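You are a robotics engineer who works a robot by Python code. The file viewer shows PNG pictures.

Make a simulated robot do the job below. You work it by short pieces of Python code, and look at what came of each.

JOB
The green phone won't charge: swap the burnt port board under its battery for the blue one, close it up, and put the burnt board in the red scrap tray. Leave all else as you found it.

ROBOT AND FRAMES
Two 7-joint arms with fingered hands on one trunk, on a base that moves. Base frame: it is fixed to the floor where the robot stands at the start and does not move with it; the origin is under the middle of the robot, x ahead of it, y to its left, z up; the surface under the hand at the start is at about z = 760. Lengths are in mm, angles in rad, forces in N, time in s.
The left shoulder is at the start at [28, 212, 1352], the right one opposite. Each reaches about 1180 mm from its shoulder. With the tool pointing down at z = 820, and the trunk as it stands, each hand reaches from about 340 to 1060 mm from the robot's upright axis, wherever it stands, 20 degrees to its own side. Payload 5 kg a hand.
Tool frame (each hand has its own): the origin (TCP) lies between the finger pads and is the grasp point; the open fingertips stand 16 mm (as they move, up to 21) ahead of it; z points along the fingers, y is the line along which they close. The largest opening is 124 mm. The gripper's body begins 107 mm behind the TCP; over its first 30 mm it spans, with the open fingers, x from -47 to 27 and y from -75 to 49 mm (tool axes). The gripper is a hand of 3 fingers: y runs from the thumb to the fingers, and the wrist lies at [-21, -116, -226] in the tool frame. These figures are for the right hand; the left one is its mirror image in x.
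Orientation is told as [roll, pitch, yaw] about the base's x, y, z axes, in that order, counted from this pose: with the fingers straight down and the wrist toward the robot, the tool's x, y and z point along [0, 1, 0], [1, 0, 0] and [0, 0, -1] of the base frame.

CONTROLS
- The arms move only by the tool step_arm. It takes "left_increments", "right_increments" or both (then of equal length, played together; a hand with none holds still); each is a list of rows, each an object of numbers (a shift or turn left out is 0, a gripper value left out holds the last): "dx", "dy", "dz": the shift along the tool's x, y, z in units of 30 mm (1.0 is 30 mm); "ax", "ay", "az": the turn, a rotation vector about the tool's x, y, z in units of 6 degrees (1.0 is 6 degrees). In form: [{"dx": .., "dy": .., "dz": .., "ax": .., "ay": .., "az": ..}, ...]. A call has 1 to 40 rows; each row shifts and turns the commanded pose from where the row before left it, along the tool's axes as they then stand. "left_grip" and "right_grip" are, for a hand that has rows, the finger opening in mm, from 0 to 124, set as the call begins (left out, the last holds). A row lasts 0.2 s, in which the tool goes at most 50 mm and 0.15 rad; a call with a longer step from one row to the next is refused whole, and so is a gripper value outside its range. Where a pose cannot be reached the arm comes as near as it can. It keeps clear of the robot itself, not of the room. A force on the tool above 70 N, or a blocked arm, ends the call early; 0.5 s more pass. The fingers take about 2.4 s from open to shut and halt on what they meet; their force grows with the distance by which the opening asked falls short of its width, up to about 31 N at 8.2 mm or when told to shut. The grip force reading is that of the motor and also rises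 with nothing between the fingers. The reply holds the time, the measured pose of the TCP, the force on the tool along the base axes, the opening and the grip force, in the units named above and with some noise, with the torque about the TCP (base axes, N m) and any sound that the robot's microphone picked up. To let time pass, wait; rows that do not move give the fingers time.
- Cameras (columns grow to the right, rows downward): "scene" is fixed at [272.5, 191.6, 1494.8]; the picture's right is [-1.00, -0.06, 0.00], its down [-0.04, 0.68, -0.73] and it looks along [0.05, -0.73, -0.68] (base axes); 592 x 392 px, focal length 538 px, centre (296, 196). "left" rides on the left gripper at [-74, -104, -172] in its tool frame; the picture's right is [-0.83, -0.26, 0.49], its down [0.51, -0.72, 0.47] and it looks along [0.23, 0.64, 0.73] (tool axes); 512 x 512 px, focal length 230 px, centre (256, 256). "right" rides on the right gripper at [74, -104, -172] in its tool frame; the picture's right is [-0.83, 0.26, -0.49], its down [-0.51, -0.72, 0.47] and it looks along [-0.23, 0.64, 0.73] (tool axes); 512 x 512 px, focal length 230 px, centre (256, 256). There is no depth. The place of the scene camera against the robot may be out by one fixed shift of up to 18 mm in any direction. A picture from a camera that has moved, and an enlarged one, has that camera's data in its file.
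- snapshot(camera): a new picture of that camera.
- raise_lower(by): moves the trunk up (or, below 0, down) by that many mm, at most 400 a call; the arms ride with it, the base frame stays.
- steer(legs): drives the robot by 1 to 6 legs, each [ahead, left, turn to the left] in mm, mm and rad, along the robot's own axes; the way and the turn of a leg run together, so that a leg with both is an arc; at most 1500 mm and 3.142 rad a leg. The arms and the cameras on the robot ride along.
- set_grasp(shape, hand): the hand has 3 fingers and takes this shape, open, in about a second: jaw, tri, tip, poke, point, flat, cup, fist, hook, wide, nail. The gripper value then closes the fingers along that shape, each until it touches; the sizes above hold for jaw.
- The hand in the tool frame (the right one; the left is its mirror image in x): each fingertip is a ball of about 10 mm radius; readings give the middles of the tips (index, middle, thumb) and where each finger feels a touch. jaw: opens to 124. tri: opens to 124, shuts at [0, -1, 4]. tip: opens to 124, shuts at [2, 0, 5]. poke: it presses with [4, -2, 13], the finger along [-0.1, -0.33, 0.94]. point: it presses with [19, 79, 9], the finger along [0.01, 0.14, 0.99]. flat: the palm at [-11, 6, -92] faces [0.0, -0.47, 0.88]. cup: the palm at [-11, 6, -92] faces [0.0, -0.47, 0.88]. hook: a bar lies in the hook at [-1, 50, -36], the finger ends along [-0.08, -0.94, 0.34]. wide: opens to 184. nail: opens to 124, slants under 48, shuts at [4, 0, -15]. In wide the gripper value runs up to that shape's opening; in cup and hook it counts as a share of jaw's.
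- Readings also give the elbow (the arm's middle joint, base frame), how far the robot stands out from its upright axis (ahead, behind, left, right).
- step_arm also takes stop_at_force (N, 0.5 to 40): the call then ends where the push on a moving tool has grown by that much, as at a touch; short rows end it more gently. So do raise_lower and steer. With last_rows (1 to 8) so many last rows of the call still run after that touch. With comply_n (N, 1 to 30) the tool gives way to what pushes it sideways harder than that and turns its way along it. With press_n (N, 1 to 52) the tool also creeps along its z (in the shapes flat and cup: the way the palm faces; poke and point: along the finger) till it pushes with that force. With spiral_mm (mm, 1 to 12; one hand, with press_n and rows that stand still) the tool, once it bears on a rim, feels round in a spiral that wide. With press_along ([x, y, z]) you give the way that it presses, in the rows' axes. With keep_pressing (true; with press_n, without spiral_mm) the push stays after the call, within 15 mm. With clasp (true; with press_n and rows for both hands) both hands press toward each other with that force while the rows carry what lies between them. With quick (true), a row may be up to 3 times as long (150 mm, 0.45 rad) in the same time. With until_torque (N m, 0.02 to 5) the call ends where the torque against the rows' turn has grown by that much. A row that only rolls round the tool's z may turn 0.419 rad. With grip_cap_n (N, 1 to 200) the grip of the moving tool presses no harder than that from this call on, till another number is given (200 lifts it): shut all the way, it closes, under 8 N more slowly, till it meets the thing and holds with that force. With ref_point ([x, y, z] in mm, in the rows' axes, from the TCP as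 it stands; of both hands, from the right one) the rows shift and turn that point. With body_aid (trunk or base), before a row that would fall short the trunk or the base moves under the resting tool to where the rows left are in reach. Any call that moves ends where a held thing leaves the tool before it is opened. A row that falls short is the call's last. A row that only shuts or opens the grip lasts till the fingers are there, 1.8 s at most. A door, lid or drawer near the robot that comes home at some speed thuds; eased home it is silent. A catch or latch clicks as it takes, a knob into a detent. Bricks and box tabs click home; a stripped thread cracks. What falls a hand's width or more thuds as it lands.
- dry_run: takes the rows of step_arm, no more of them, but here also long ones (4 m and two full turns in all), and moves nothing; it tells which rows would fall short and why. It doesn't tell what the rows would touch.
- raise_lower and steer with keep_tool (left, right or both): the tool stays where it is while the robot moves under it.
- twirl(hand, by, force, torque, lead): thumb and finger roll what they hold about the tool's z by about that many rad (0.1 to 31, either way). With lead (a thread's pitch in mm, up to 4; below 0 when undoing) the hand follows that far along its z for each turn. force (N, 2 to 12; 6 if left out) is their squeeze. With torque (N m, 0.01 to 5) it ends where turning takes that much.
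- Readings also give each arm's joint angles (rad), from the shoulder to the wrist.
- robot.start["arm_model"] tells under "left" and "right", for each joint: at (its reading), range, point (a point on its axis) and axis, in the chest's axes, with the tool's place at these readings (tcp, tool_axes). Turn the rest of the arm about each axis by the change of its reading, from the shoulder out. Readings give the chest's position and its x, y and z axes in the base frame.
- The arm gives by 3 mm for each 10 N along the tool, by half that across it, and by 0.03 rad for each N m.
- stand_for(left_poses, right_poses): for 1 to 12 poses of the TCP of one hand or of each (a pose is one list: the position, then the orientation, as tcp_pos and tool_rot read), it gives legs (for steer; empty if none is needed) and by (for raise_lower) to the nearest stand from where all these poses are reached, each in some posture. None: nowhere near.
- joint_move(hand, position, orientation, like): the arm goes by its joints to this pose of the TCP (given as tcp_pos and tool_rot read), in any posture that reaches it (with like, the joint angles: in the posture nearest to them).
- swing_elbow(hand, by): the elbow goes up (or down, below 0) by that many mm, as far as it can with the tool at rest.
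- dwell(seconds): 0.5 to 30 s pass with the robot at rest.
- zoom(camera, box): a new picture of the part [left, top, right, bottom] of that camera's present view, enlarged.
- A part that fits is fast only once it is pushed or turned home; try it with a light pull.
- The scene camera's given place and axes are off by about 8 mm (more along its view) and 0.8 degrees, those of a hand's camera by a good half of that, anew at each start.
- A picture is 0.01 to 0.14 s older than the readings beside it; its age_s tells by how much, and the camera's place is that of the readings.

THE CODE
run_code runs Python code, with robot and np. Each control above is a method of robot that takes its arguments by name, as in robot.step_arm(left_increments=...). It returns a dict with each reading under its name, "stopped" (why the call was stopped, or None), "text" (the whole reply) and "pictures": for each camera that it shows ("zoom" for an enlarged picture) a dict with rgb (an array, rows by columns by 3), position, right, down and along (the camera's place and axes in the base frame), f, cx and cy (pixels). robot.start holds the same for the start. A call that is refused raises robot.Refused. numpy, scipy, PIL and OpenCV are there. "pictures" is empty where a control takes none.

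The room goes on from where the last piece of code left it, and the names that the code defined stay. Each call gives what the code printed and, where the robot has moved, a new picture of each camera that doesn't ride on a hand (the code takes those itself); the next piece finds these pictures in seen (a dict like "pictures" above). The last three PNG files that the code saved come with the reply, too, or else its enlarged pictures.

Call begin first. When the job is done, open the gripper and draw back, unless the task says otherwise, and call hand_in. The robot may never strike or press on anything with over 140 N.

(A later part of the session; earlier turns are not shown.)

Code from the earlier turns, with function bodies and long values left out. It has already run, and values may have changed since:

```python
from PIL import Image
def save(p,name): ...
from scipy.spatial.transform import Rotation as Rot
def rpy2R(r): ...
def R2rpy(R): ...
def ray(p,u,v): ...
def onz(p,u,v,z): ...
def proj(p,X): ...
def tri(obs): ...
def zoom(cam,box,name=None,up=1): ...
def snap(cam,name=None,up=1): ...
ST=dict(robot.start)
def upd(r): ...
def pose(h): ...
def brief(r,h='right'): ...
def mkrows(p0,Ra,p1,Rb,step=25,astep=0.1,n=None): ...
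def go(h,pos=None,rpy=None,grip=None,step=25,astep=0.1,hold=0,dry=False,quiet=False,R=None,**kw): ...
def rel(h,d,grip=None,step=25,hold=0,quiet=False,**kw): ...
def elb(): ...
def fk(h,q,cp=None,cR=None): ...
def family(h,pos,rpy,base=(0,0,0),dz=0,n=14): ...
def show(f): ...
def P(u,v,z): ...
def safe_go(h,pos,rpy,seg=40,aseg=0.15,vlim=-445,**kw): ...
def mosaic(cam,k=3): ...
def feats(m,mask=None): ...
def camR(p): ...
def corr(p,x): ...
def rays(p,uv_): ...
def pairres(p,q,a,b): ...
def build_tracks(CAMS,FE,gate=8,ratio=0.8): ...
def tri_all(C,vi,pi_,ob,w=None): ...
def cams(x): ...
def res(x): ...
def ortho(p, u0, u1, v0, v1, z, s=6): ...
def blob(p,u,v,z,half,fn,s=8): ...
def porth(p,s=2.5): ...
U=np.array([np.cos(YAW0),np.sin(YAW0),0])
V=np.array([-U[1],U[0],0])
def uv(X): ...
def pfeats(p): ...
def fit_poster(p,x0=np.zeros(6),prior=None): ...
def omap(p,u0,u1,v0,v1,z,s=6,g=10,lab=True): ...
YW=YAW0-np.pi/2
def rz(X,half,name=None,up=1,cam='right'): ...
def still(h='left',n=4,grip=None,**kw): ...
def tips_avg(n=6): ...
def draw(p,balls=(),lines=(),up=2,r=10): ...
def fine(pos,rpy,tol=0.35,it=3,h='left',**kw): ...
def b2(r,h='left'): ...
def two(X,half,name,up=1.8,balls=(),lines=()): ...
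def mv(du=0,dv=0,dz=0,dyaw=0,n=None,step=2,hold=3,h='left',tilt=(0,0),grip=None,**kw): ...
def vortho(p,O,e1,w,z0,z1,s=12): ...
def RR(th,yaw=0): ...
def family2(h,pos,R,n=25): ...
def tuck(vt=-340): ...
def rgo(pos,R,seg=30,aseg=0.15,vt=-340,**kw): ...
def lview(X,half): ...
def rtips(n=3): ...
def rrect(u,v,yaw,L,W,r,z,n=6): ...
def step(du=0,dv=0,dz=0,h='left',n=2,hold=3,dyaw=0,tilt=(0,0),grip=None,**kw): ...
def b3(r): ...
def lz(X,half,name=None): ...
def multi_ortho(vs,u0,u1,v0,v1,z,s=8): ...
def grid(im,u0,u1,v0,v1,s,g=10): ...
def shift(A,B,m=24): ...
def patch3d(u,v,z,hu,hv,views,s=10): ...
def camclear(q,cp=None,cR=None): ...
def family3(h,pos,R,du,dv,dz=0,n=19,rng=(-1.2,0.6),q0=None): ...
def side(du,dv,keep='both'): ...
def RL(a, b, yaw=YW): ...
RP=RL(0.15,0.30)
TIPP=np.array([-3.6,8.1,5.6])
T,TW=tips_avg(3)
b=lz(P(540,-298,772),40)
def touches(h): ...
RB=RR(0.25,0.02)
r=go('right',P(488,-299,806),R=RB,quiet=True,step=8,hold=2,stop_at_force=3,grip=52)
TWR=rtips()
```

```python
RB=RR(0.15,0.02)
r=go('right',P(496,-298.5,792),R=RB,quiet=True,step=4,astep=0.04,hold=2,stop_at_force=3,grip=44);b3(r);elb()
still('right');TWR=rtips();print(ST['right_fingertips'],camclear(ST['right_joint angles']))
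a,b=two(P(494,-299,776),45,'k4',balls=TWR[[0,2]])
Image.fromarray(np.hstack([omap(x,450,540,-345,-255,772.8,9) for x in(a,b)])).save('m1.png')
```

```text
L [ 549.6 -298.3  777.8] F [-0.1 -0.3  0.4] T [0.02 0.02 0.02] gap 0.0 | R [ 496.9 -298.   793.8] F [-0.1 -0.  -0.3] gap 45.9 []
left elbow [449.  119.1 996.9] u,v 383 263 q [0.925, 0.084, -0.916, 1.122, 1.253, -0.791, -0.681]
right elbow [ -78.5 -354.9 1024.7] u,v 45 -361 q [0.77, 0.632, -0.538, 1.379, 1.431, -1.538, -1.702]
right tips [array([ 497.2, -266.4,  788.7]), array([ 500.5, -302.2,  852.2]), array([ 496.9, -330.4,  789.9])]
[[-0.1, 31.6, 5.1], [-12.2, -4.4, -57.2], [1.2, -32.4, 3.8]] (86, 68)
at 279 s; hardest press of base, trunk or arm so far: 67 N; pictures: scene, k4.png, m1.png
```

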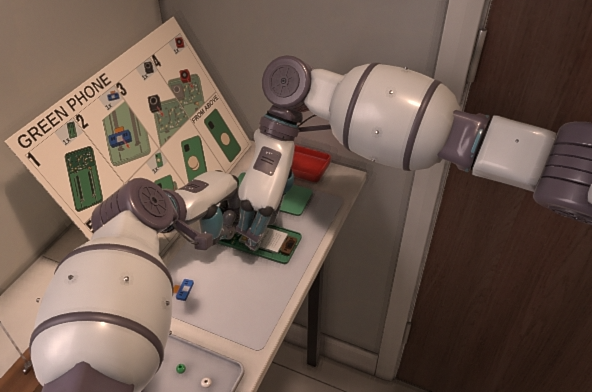

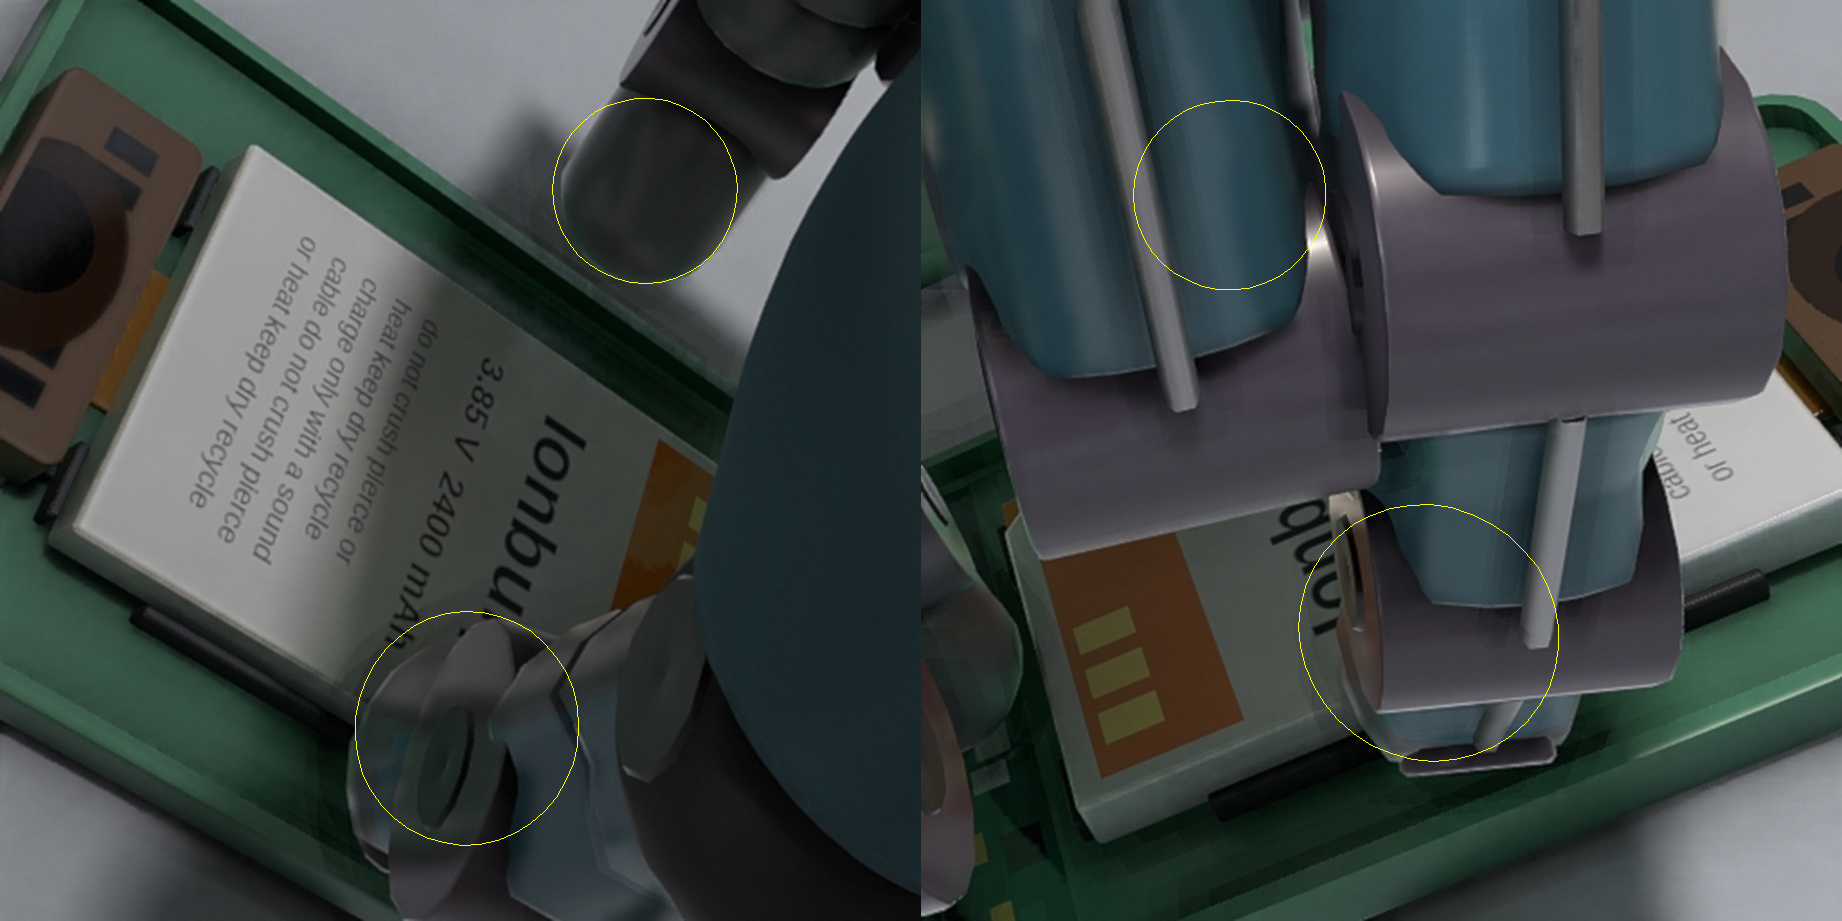

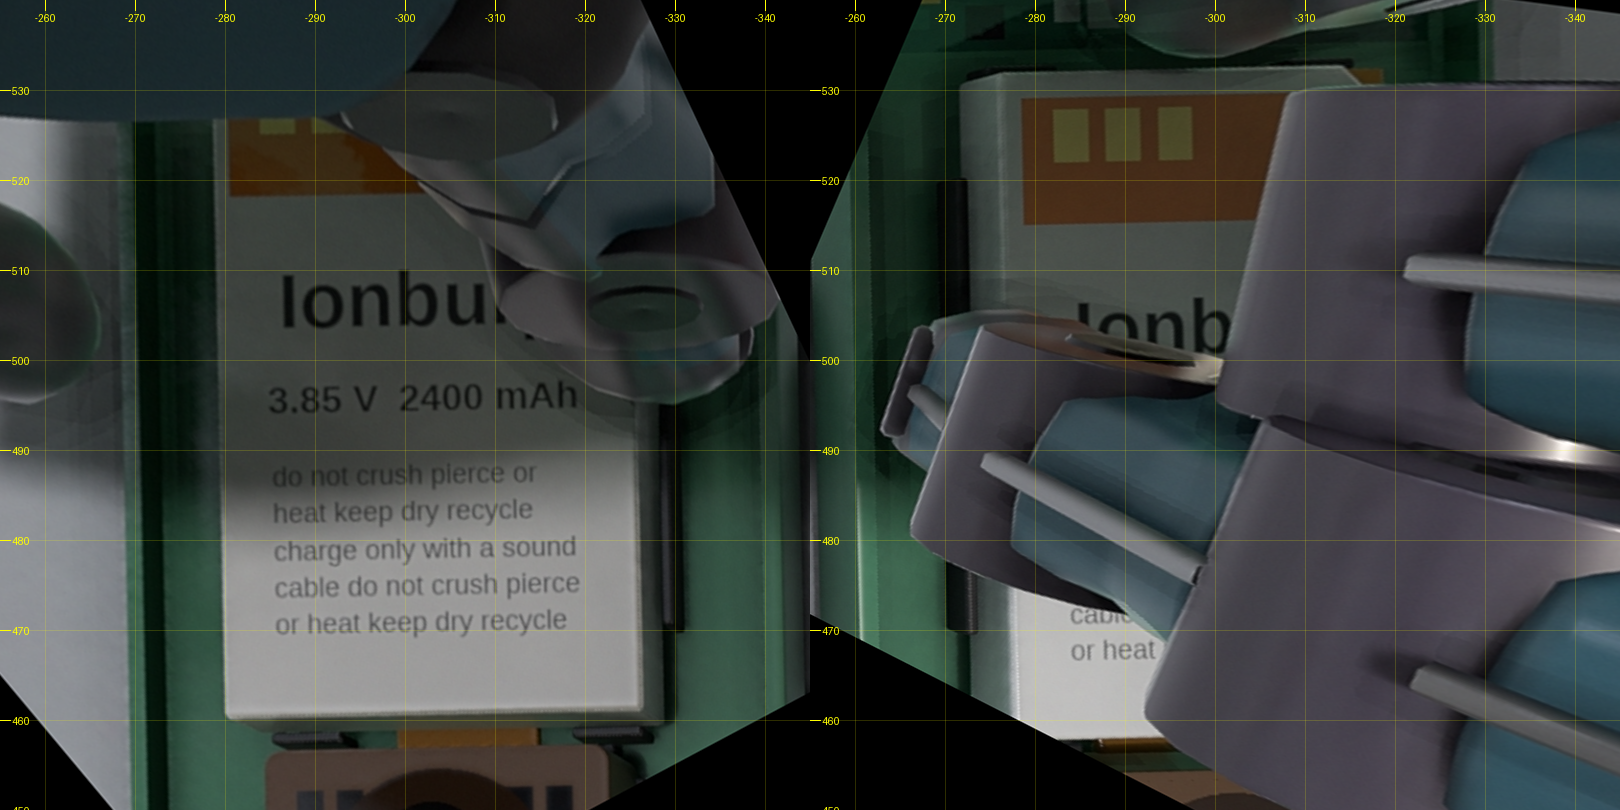

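```python
r=step(dv=-3.7,dz=-4,h='right',n=4,stop_at_force=3);b3(r)
r=step(dz=-2,n=4);b3(r);touches('left')
r=step(dz=-12,h='right',n=16,stop_at_force=3);b3(r)
r=upd(robot.dwell(seconds=0.5));b3(r);touches('right');TWR=rtips()
a,b=two(P(494,-299,776),45,'k4')
```

```text
L [ 549.6 -298.3  777.8] F [-0.2 -0.1  0. ] T [ 0.01 -0.01 -0.03] gap 0.0 | R [ 496.9 -303.   789.1] F [-0.3  0.1 -0. ] gap 44.8 []
L [ 549.5 -298.3  778. ] F [-0.4  0.5  4.8] T [-0.03 -0.   -0.02] gap 0.0 | R [ 495.7 -301.8  788.7] F [ 0.2 -0.2  0.1] gap 44.8 []
left touch [array([ 550.9, -307.3,  765.7]), None, None]
L [ 548.  -298.9  775.6] F [-0.7  0.6  0.1] T [ 0.01 -0.02  0.  ] gap 0.0 | R [ 496.2 -303.5  783.9] F [ 0.5 -1.1  1.6] gap 44.1 ['stopped in row 12 (right hand): the force on the tool changed by as much as was asked; the commanded pose now ']
L [ 548.2 -298.9  775.8] F [0.2 0.1 0. ] T [-0.04 -0.   -0.03] gap 0.0 | R [ 496.3 -303.6  784. ] F [ 0. -1.  1.] gap 44.5 []
right touch [array([ 494.1, -268.2,  770.2]), None, None]
right tips [array([ 495. , -271.4,  778.1]), array([ 499.7, -306.8,  841.8]), array([ 497.1, -335.3,  778.7])]
at 287 s; hardest press of base, trunk or arm so far: 67 N; pictures: scene, k4.png
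```

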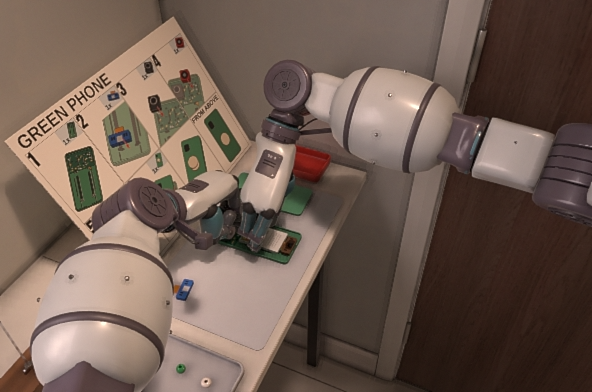

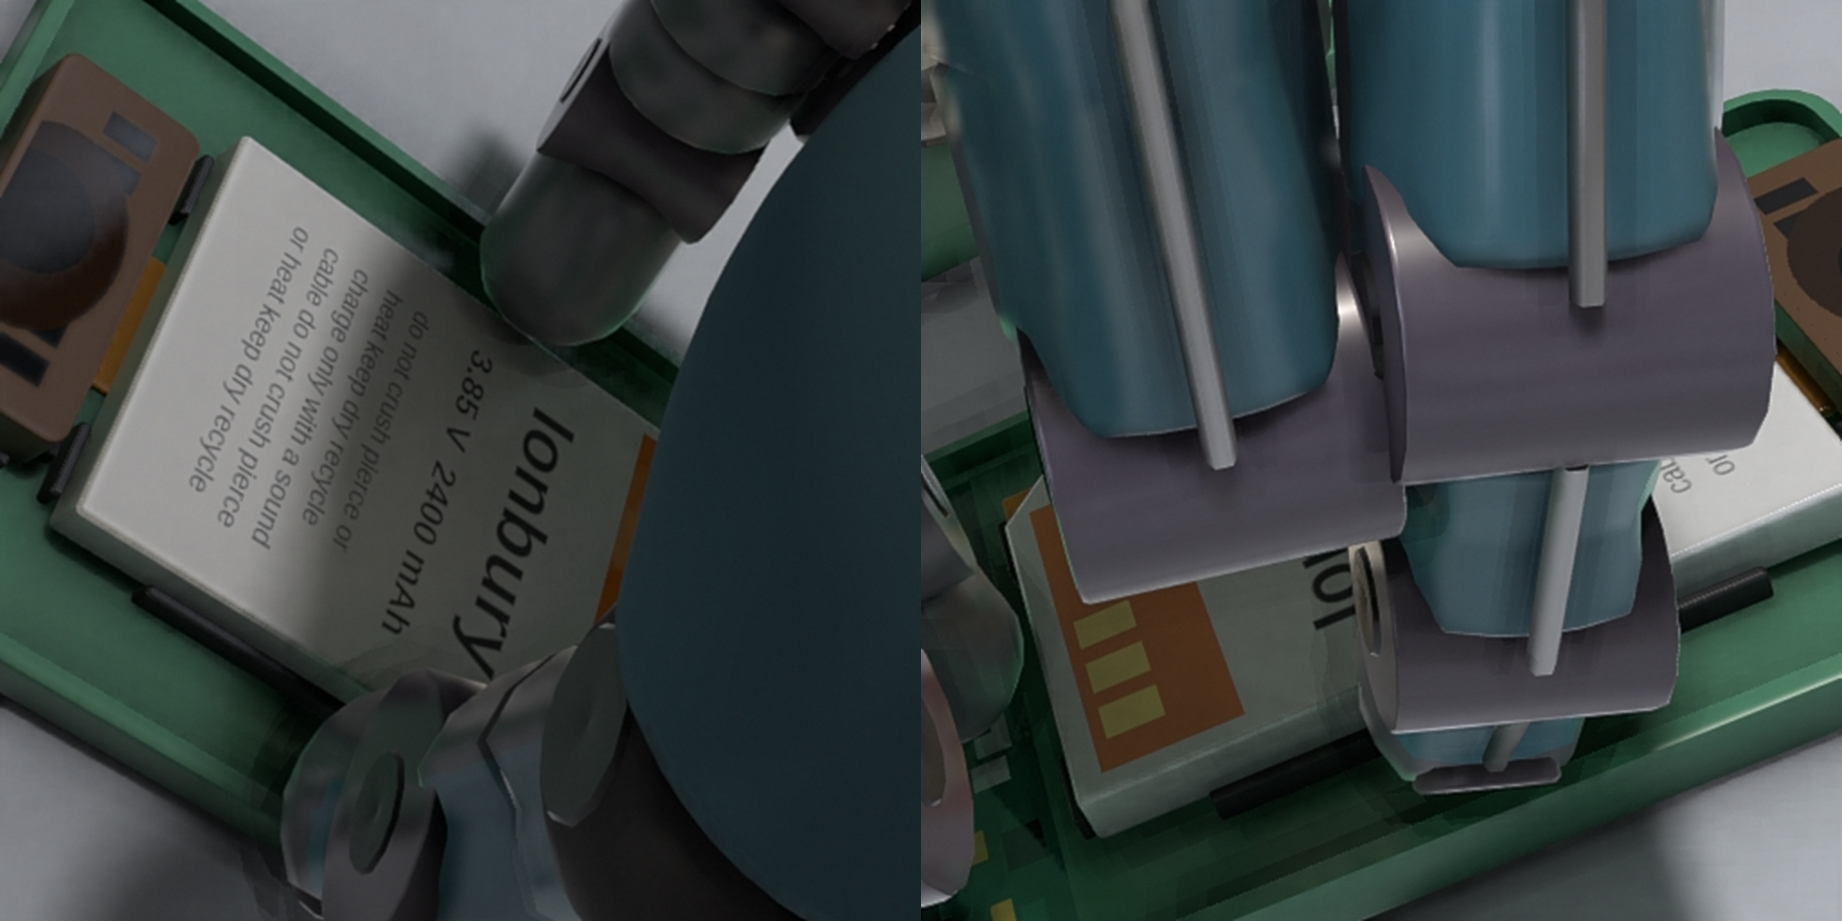

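```python
print(ST['left_fingertips'])
def down_in(h): return [float(x) for x in pose(h)[1].T@np.array([0,0,-1.])]
r=upd(robot.step_arm(left_increments=[dict(dx=0)]*8,press_n=10,press_along=down_in('left'),keep_pressing=True));b3(r);touches('left');print(r['left_fingertips'])
r=upd(robot.step_arm(left_increments=[dict(dx=0)]*8,press_n=20,press_along=down_in('left'),keep_pressing=True));b3(r);touches('left');print(r['left_fingertips'])
r=upd(robot.dwell(seconds=1));b3(r);touches('right')
a,b=two(P(520,-299,776),55,'k4')
```

```text
[[-4.7, 1.3, 3.6], [13.2, -3.6, -57.4], [-9.4, -5.0, -49.2]]
L [ 550.  -299.4  776.4] F [-0.9  1.4  9.6] T [-0.03  0.01 -0.02] gap 0.0 | R [ 496.2 -302.5  783. ] F [-0.2 -1.3  1.8] gap 41.5 []
left touch [array([ 549.8, -307.3,  764.4]), None, None]
[[-4.7, 1.3, 3.6], [13.2, -3.6, -57.4], [-9.0, -4.8, -49.9]]
L [ 548.8 -300.2  777.7] F [-1.5  2.  18.7] T [-0.11  0.02  0.02] gap 0.0 | R [ 495.  -301.9  784.5] F [ 0.1 -1.1  1.7] gap 42.5 []
left touch [array([ 549.6, -308.2,  765.9]), None, None]
[[-3.9, 1.5, 4.2], [13.2, -3.6, -57.4], [-9.0, -3.4, -49.7]]
L [ 549.3 -301.   776.4] F [-1.   0.4 18.6] T [-0.11  0.01 -0.01] gap 0.0 | R [ 495.4 -302.3  784.5] F [-0.  -1.   0.6] gap 44.1 []
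right touch [array([ 492.8, -265.7,  769.3]), None, None]
at 292 s; hardest press of base, trunk or arm so far: 67 N; pictures: scene, k4.png
```

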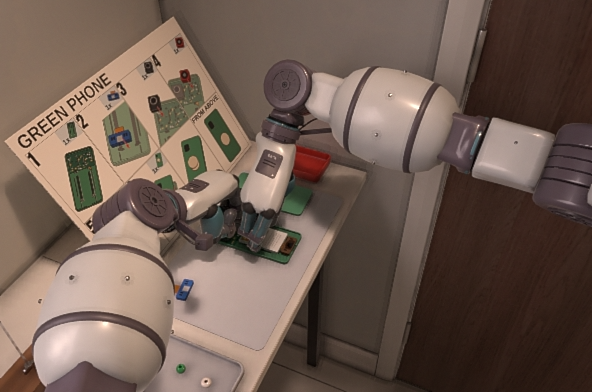

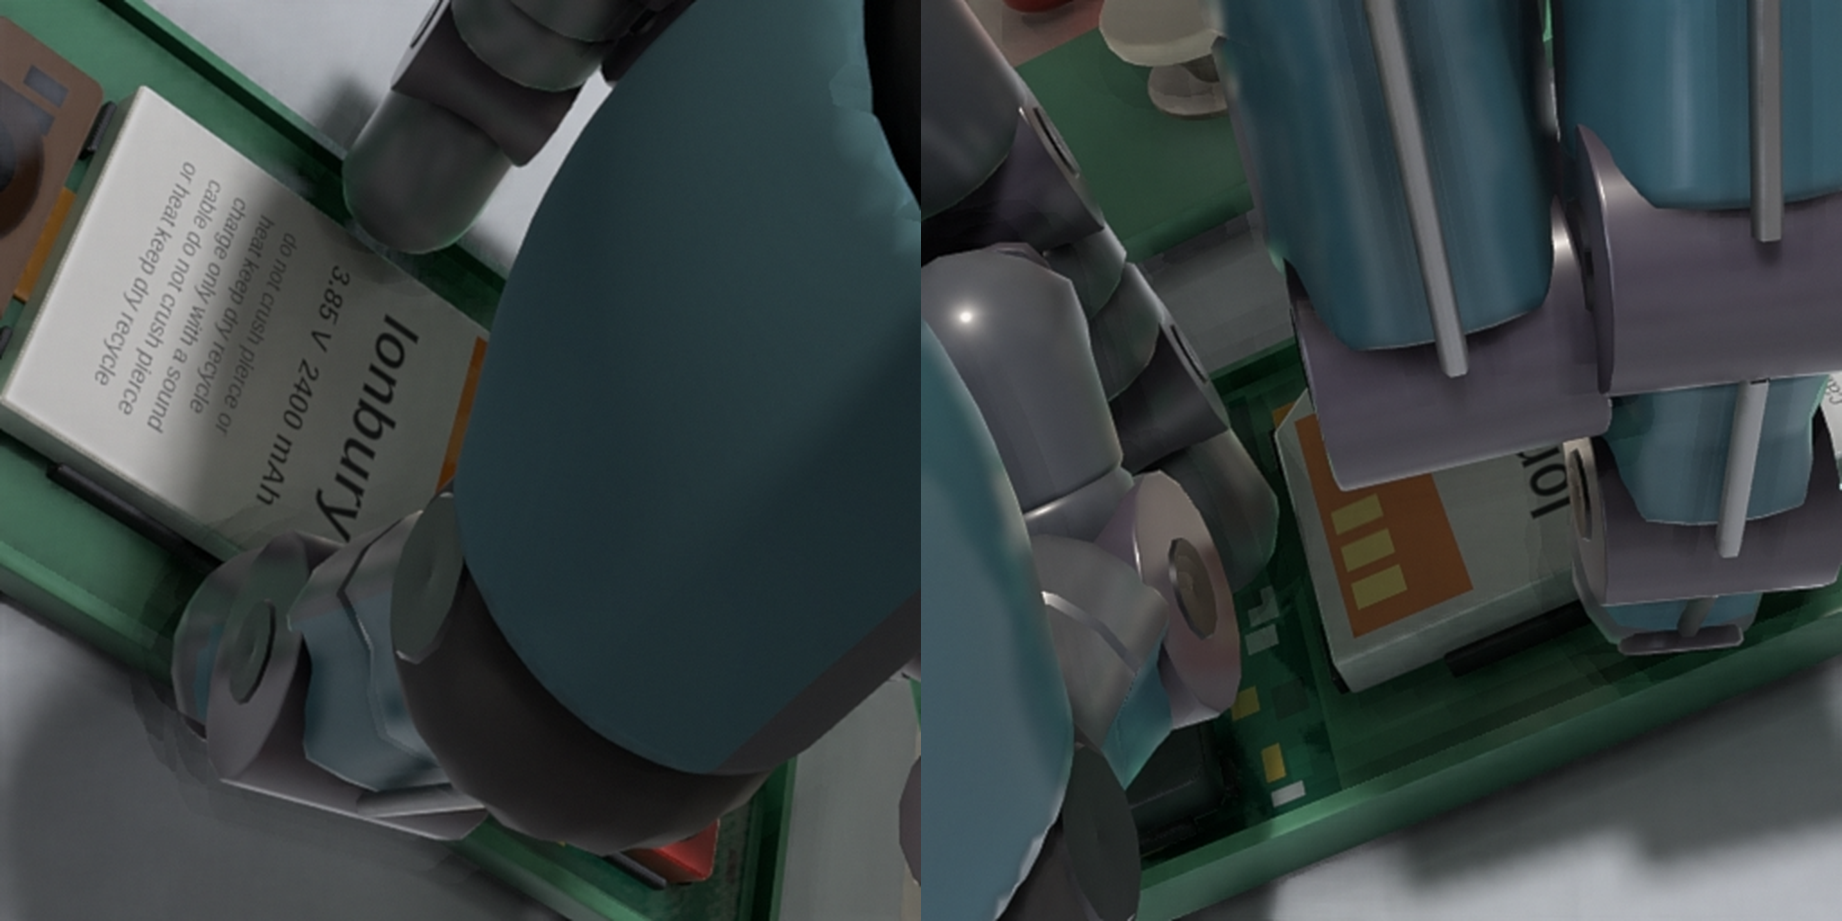

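```python
def rinfo():
    p,R=pose('right');touches('right');print('   tips',[uv(p+R@np.array(x)) for x in np.array(ST['right_fingertips'])[[0,2]]],'gf',ST['right_grasp_force'])
r=upd(robot.step_arm(right_increments=[dict(dx=0)]*6,right_grip=0,grip_cap_n=3,press_n=4,press_along=down_in('right')));b3(r);rinfo()
r=upd(robot.step_arm(right_increments=[dict(dx=0)]*6,press_n=8,press_along=down_in('right')));b3(r);rinfo()
r=upd(robot.step_arm(right_increments=[dict(dx=0)]*8,right_grip=0,grip_cap_n=200,press_n=8,press_along=down_in('right')));b3(r);rinfo()
r=upd(robot.dwell(seconds=1));b3(r);rinfo()
a,b=two(P(497,-299,776),45,'k4')
```

```text
L [ 548.  -299.8  778.3] F [-2.5 -1.  19.8] T [0.11 0.02 0.05] gap 0.0 | R [ 496.1 -301.3  784.6] F [0.7 0.9 4.1] gap 34.8 []
right touch [array([ 496. , -278.1,  772.5]), None, array([ 497.3, -324.8,  772.8])]
   tips [array([ 495.4, -275.2,  779.3]), array([ 497.4, -325.8,  781.5])] gf 3.2
L [ 547.9 -299.6  778.2] F [-2.1 -1.  20.3] T [0.11 0.03 0.03] gap 0.0 | R [ 496.4 -301.5  784.1] F [-0.4  1.3  7. ] gap 34.9 []
right touch [array([ 495.9, -279.2,  772.9]), None, array([ 497.4, -324.3,  773.5])]
   tips [array([ 495.6, -275.4,  778.9]), array([ 497.7, -326. ,  781. ])] gf 2.4
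L [ 547.9 -299.9  778.2] F [-2.7 -1.4 20.6] T [0.09 0.05 0.04] gap 0.0 | R [ 498.7 -300.   787.4] F [6.2 1.7 9. ] gap 25.9 []
right touch [array([ 499.4, -278.4,  772.5]), None, array([ 505.8, -322.8,  773.9])]
   tips [array([ 492.6, -277.7,  781.2]), array([ 496.4, -320.7,  783.9])] gf 31.0
L [ 547.8 -299.6  778.3] F [-4.1 -1.2 20.3] T [0.11 0.06 0.01] gap 0.0 | R [ 498.7 -300.   787.4] F [8.6 2.2 6.3] gap 25.9 []
right touch [array([ 498.9, -278.1,  773.1]), None, array([ 506. , -322.6,  774.8])]
   tips [array([ 492.6, -277.7,  781.2]), array([ 496.4, -320.7,  783.9])] gf 30.7
at 301 s; hardest press of base, trunk or arm so far: 67 N; pictures: scene, k4.png
```

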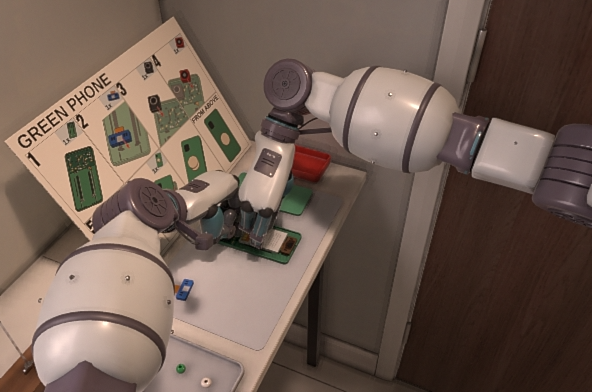

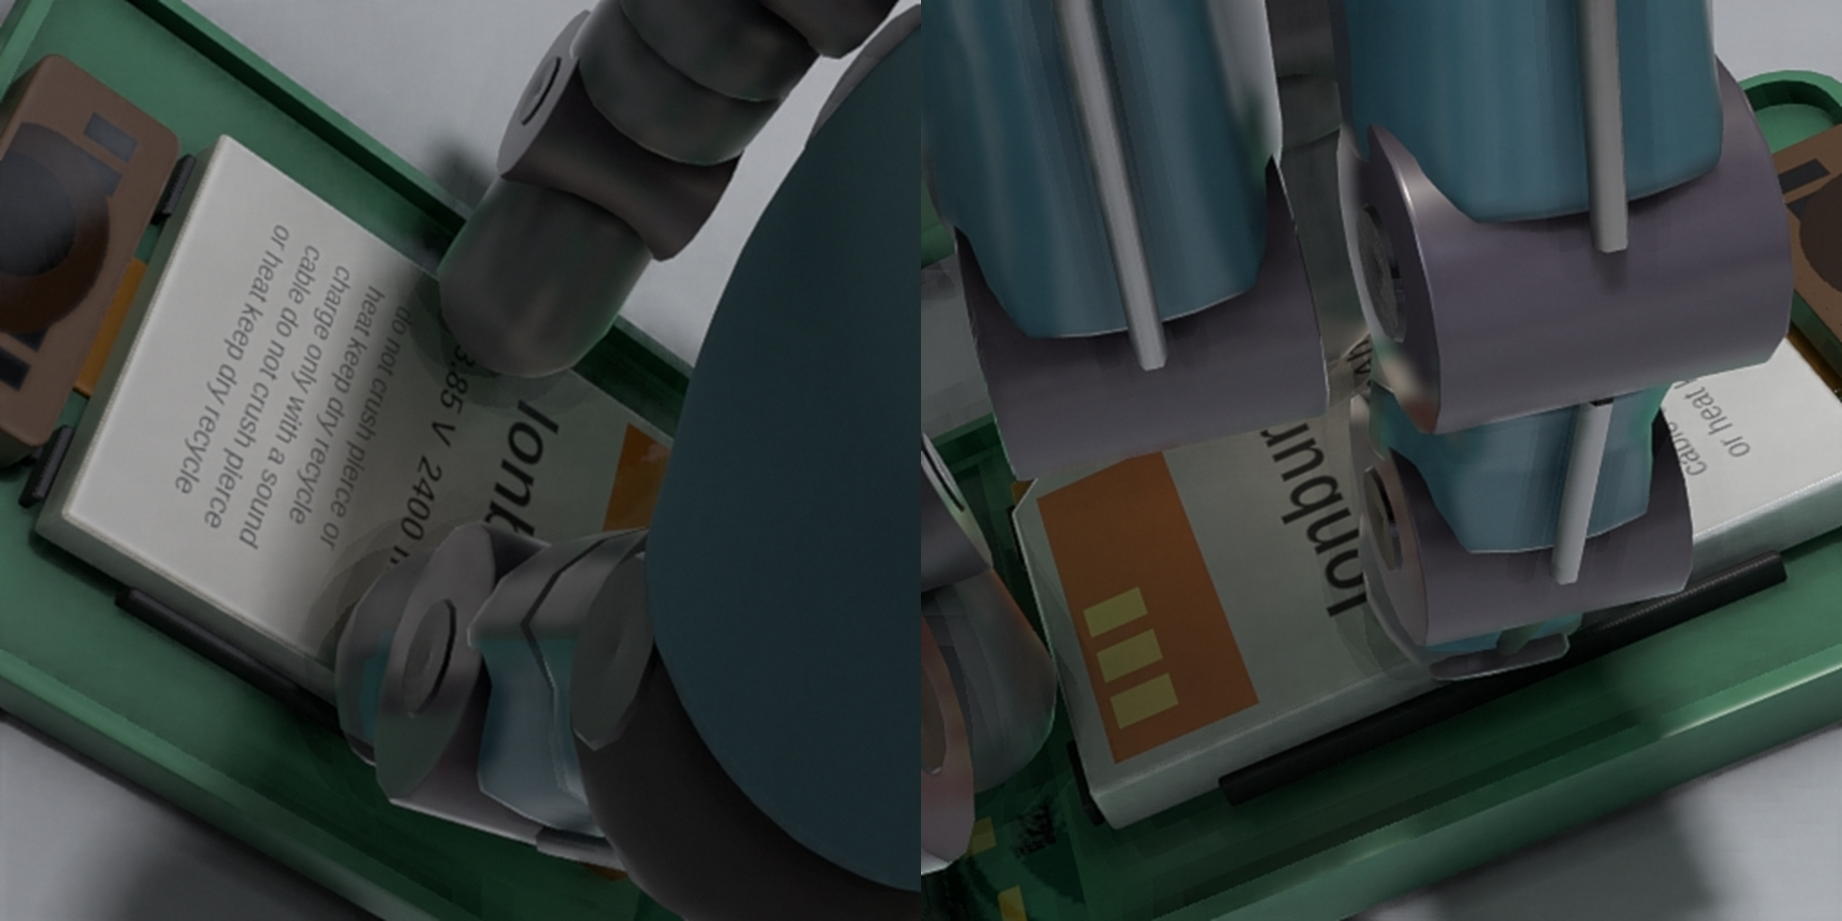

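```python
r=step(dz=4,h='right',n=2,hold=5,grip=44);b3(r);rinfo()
r=go('right',P(490,-302,815),R=RR(0.1,0.02),quiet=True,step=6,astep=0.03);b3(r)
r=upd(robot.set_grasp(shape='nail',hand='right'));b3(r);print(r['right_fingertips'])
r=still('right',n=8,grip=32);b3(r)
r=upd(robot.dwell(seconds=1));b3(r);print(r['right_fingertips']);elb()
TWR=rtips()
two(TWR[[0,2]].mean(0),42,'k4',balls=TWR[[0,2]]);zoom('scene',[215,190,300,260],'z1',2)
```

```text
L [ 548.2 -300.3  778.1] F [-2.6 -1.4 19.3] T [0.08 0.03 0.02] gap 0.0 | R [ 497.7 -301.3  784.4] F [ 0.3 -0.1  0.2] gap 44.0 []
right no touch
   tips [array([ 497.9, -269.3,  779. ]), array([ 498.2, -333.5,  781.5])] gf 0.2
L [ 548.2 -300.   778.3] F [-2.3 -1.9 20.3] T [0.1  0.07 0.01] gap 0.0 | R [ 488.7 -302.9  815.2] F [-0.1  0.6  0. ] gap 43.5 []
L [ 548.2 -300.3  778.1] F [-2.4 -1.8 20.3] T [0.13 0.07 0.02] gap 0.0 | R [ 488.9 -303.1  815.5] F [ 0.1 -0.8 -0.1] gap 123.9 []
[[-0.2, 71.7, 3.2], [-12.2, -4.9, -56.5], [-0.4, -71.7, 1.7]]
L [ 548.2 -299.9  778.2] F [-2.2 -1.5 20.4] T [0.12 0.02 0.05] gap 0.0 | R [ 488.9 -302.8  815.6] F [ 0.1 -0.  -0.1] gap 32.5 []
L [ 548.3 -300.2  778.1] F [-2.1 -1.6 20.1] T [0.16 0.05 0.03] gap 0.0 | R [ 488.8 -303.   815.5] F [ 0.1  0.  -0.1] gap 32.5 []
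[[4.6, 26.3, -14.7], [-13.0, -4.2, -55.9], [2.9, -27.6, -16.3]]
left elbow [447.7 117.6 995.7] u,v 382 261 q [0.925, 0.075, -0.911, 1.107, 1.258, -0.787, -0.696]
right elbow [ -70.3 -362.4 1035.3] u,v 56 -365 q [0.798, 0.642, -0.541, 1.388, 1.442, -1.597, -1.651]
right tips [array([ 482.3, -276.7,  829.6]), array([ 496.3, -306.8,  872.4]), array([ 484.8, -330.6,  831.5])]
at 313 s; hardest press of base, trunk or arm so far: 67 N; pictures: scene, k4.png, z1.png
```

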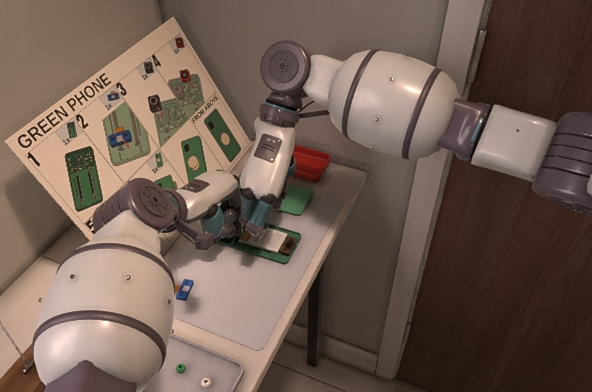

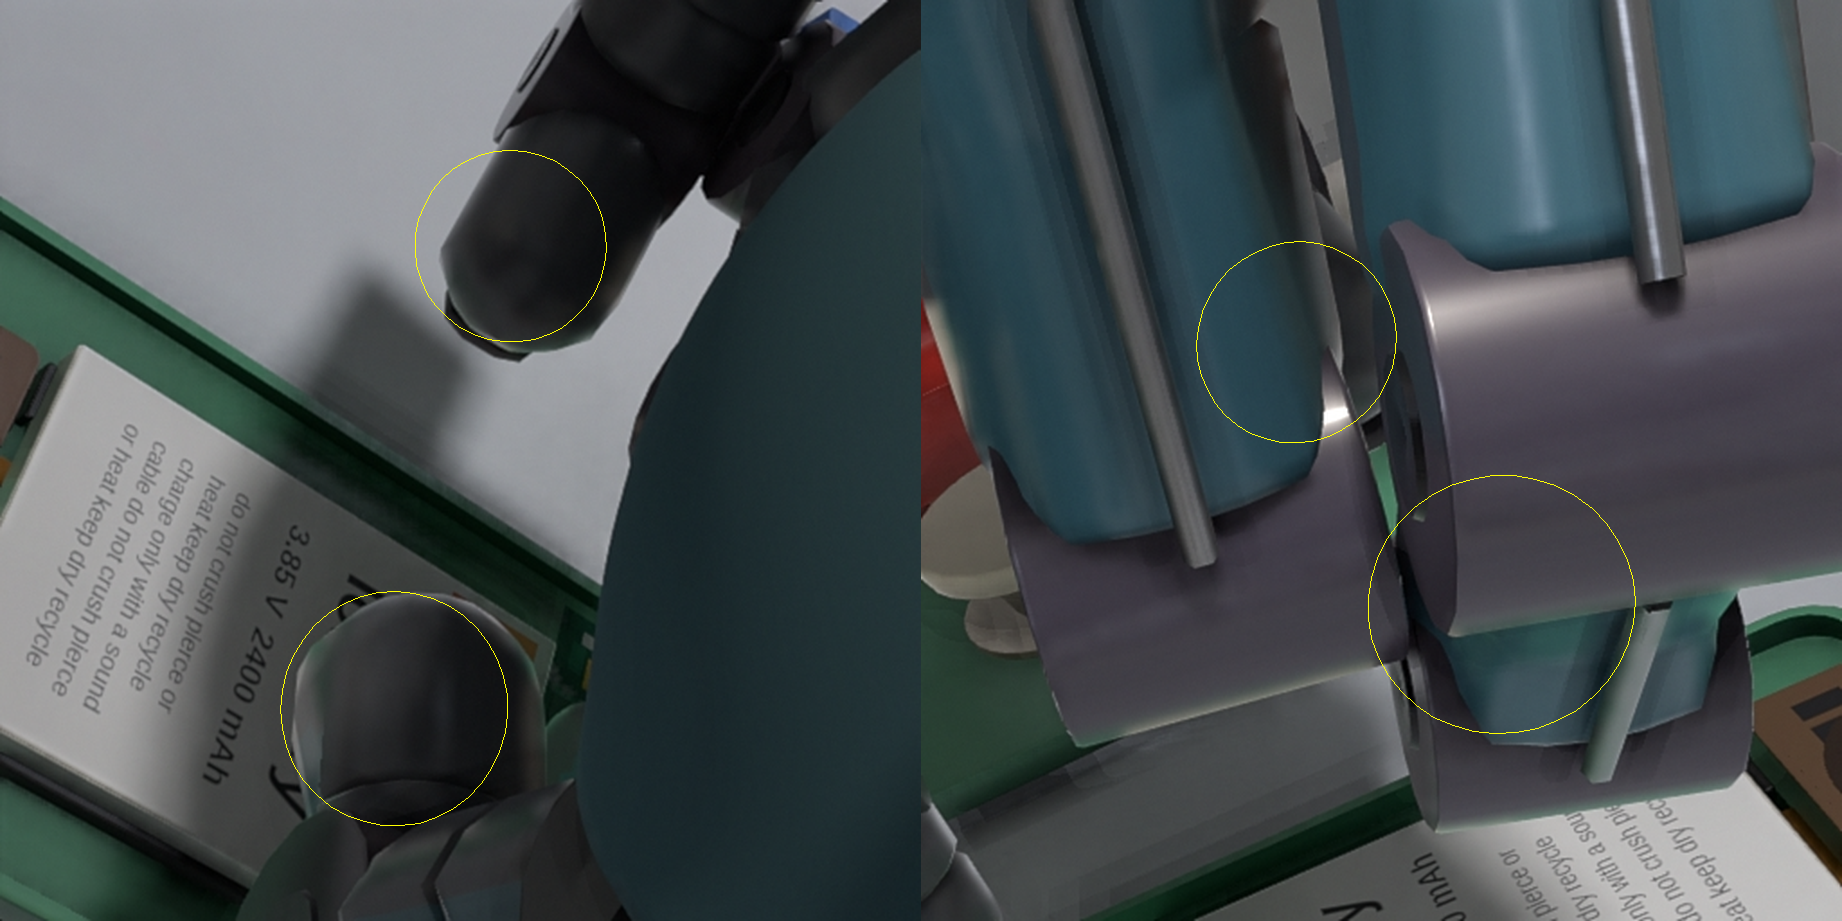

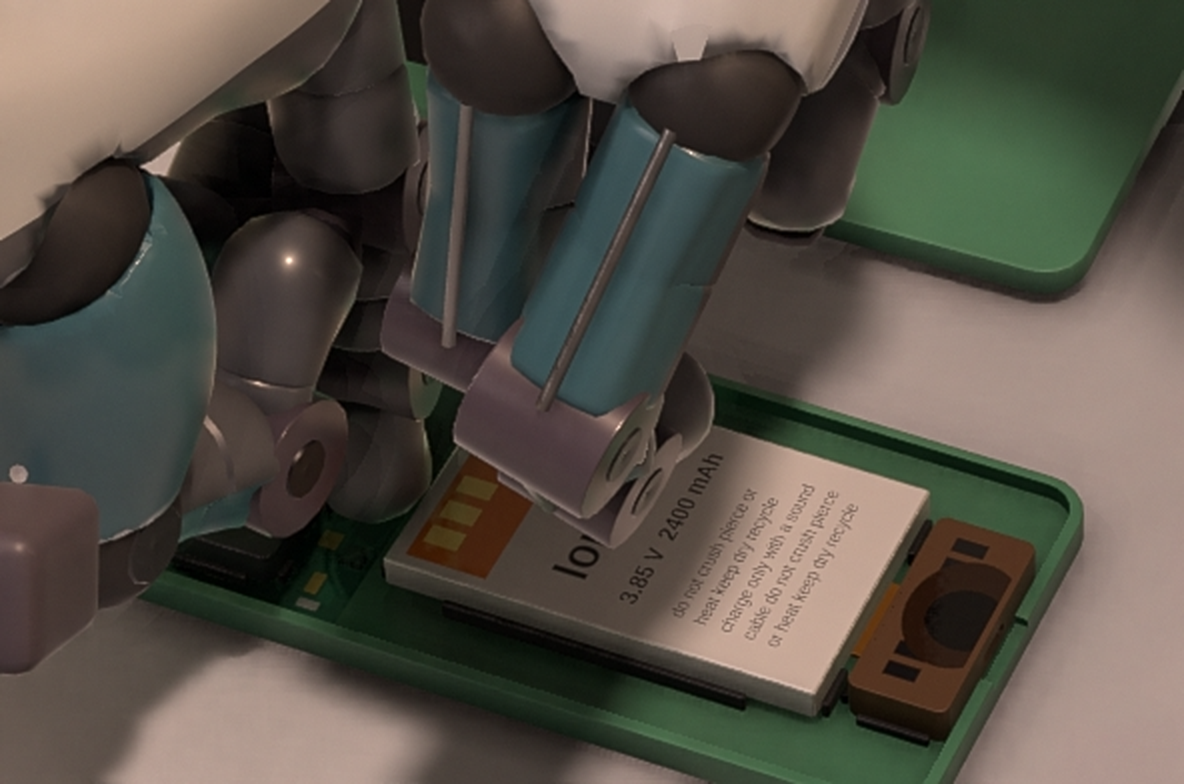

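```python
RN=Rot.from_rotvec(U*0.025).as_matrix()@RR(0.05,0.02)
r=still('right',n=6,grip=44,grip_cap_n=200);b3(r)
r=go('right',P(494,-301.5,776),R=RN,quiet=True,step=5,astep=0.03,hold=2,stop_at_force=3);b3(r);elb()
TWR=rtips();print(ST['right_fingertips'])
a,b=two(P(492,-300,778),45,'k4',balls=TWR[[0,2]])
Image.fromarray(np.hstack([omap(x,450,540,-345,-255,772.8,9) for x in(a,b)])).save('m1.png')
```

```text
L [ 549.  -299.5  776.4] F [-2.1 -1.7 20.5] T [0.14 0.03 0.03] gap 0.0 | R [ 488.8 -302.9  815.5] F [ 0.1  0.2 -0.1] gap 43.8 []
L [ 549.1 -299.5  776.3] F [-2.1 -1.2 20.3] T [0.13 0.03 0.01] gap 0.0 | R [ 495.2 -302.   776.5] F [ 0.3 -0.2 -0. ] gap 43.8 []
left elbow [447.7 117.6 995.7] u,v 382 261 q [0.925, 0.075, -0.911, 1.107, 1.258, -0.787, -0.696]
right elbow [ -53.1 -355.2 1030.7] u,v 69 -352 q [0.819, 0.593, -0.569, 1.258, 1.435, -1.604, -1.709]
right tips [array([ 490.6, -270.6,  790.5]), array([ 505.3, -307.4,  832.8]), array([ 491.2, -335.8,  791.6])]
[[3.2, 31.8, -13.5], [-13.0, -4.2, -55.9], [3.8, -33.3, -16.2]]
at 319 s; hardest press of base, trunk or arm so far: 67 N; pictures: scene, k4.png, m1.png
```

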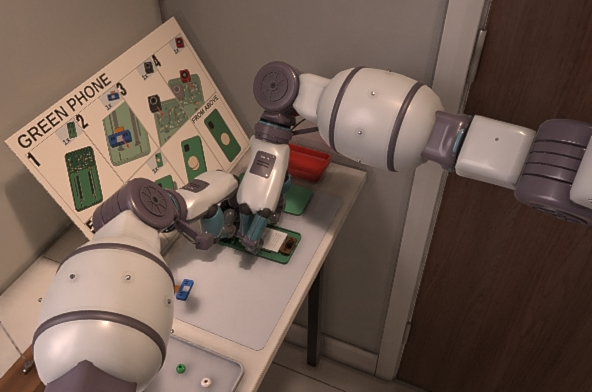

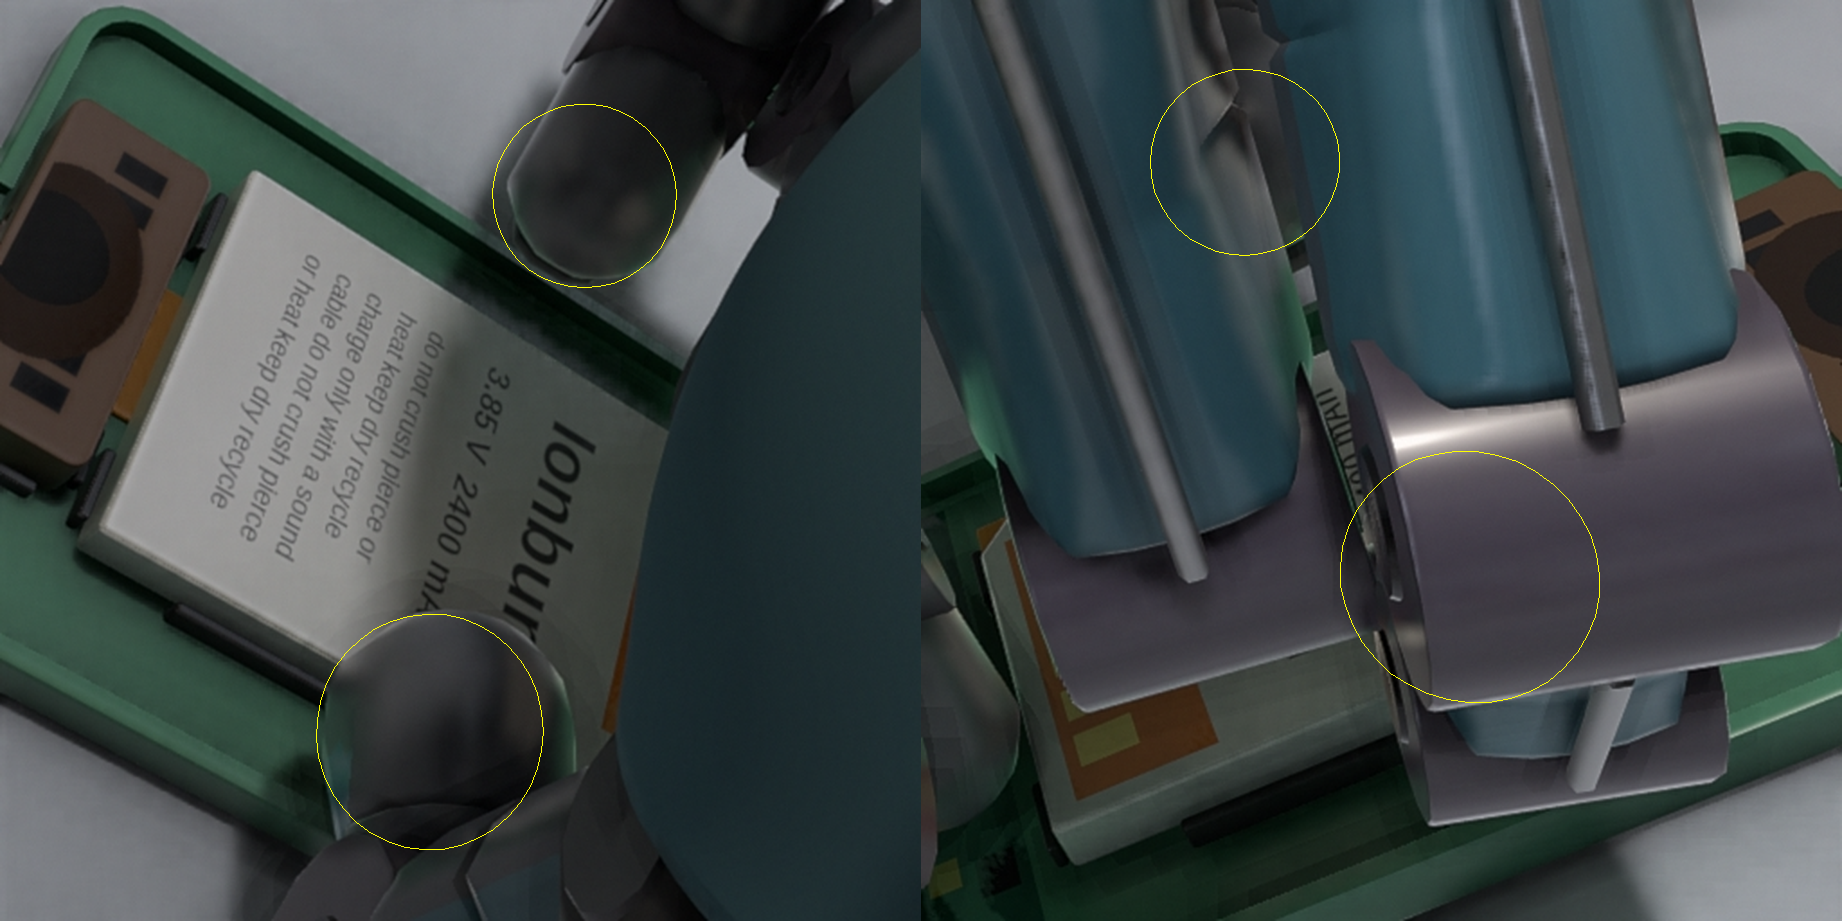

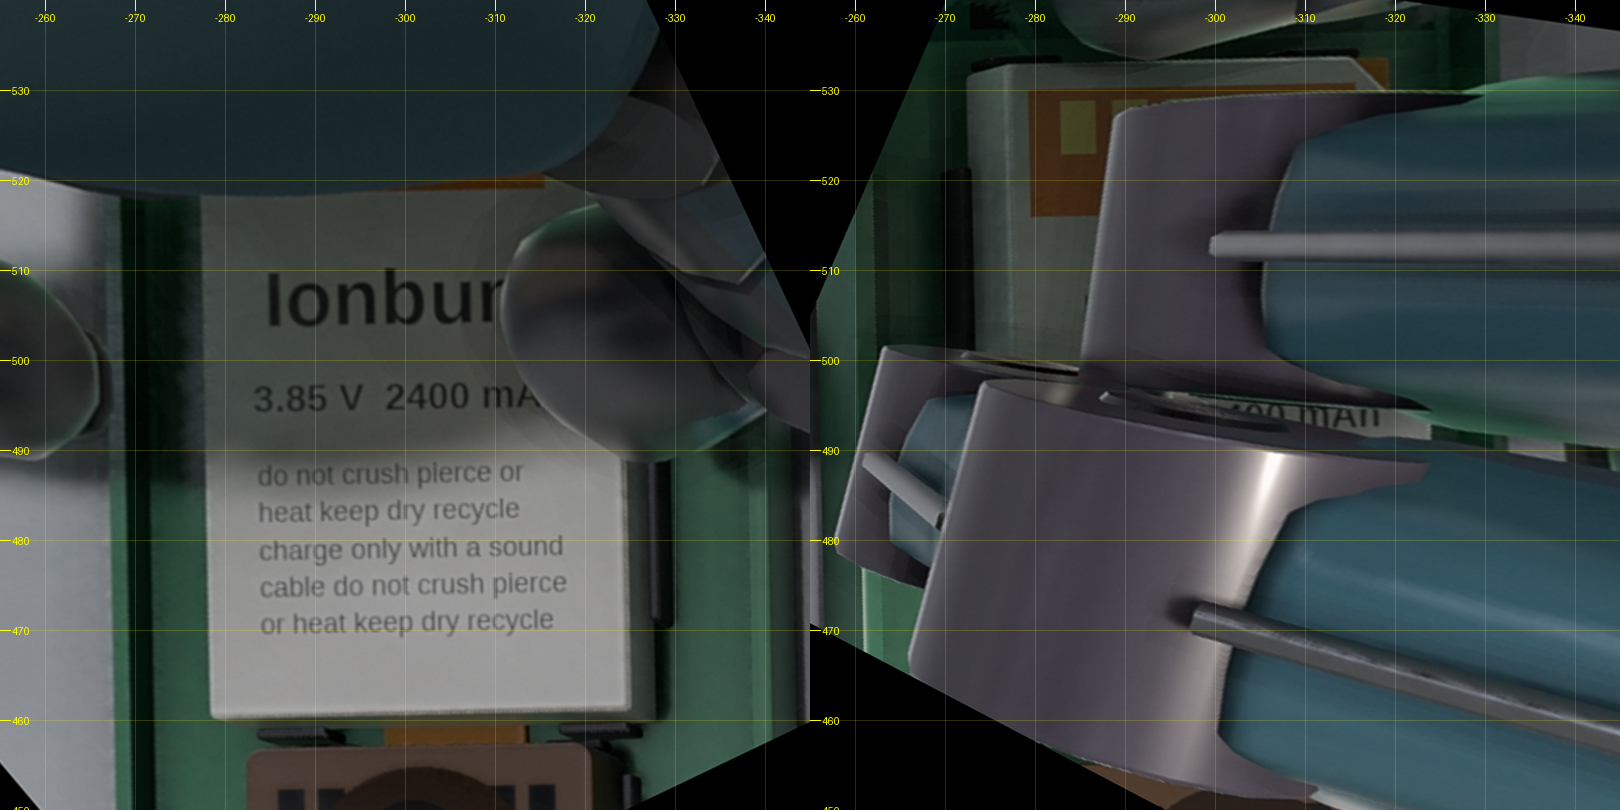

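```python
r=step(dv=1.2,du=1,dz=-6,h='right',n=5,stop_at_force=3);b3(r)
r=step(dz=-10,h='right',n=14,stop_at_force=3);b3(r)
r=upd(robot.dwell(seconds=0.5));b3(r);rinfo()
r=upd(robot.step_arm(right_increments=[dict(dx=0)]*8,press_n=6,press_along=down_in('right')));b3(r);rinfo()
a,b=two(P(492,-300,776),45,'k4')
```

```text
L [ 549.1 -299.6  776.2] F [-1.9 -1.8 19.9] T [0.08 0.05 0.05] gap 0.0 | R [ 494.7 -299.4  772.1] F [ 0.1  0.2 -0.3] gap 43.8 []
L [ 549.2 -299.5  776.4] F [-1.3 -1.3 20.3] T [0.11 0.05 0.02] gap 0.0 | R [ 494.9 -299.7  763.9] F [-0.3  0.2  0.1] gap 43.9 ['stopped in row 13 (right hand): the force on the tool changed by as much as was asked; the commanded pose now ']
L [ 549.2 -299.6  776.4] F [-1.8 -1.4 20.2] T [0.13 0.07 0.04] gap 0.0 | R [ 495.1 -299.8  764. ] F [-0.2  0.2  0.1] gap 43.9 []
right no touch
   tips [array([ 490.5, -268.5,  778.8]), array([ 492.3, -334. ,  780.2])] gf 0.0
L [ 549.1 -299.3  776.4] F [-1.  -2.2 19.9] T [0.08 0.02 0.01] gap 0.0 | R [ 495.1 -300.1  763.5] F [-0.4  0.3  5.9] gap 43.9 []
right touch [array([ 485.7, -266.4,  769.8]), None, array([ 492.6, -330.8,  769.1])]
   tips [array([ 490.5, -268.8,  778.1]), array([ 492.3, -332.8,  779.6])] gf 0.2
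at 326 s; hardest press of base, trunk or arm so far: 67 N; pictures: scene, k4.png
```

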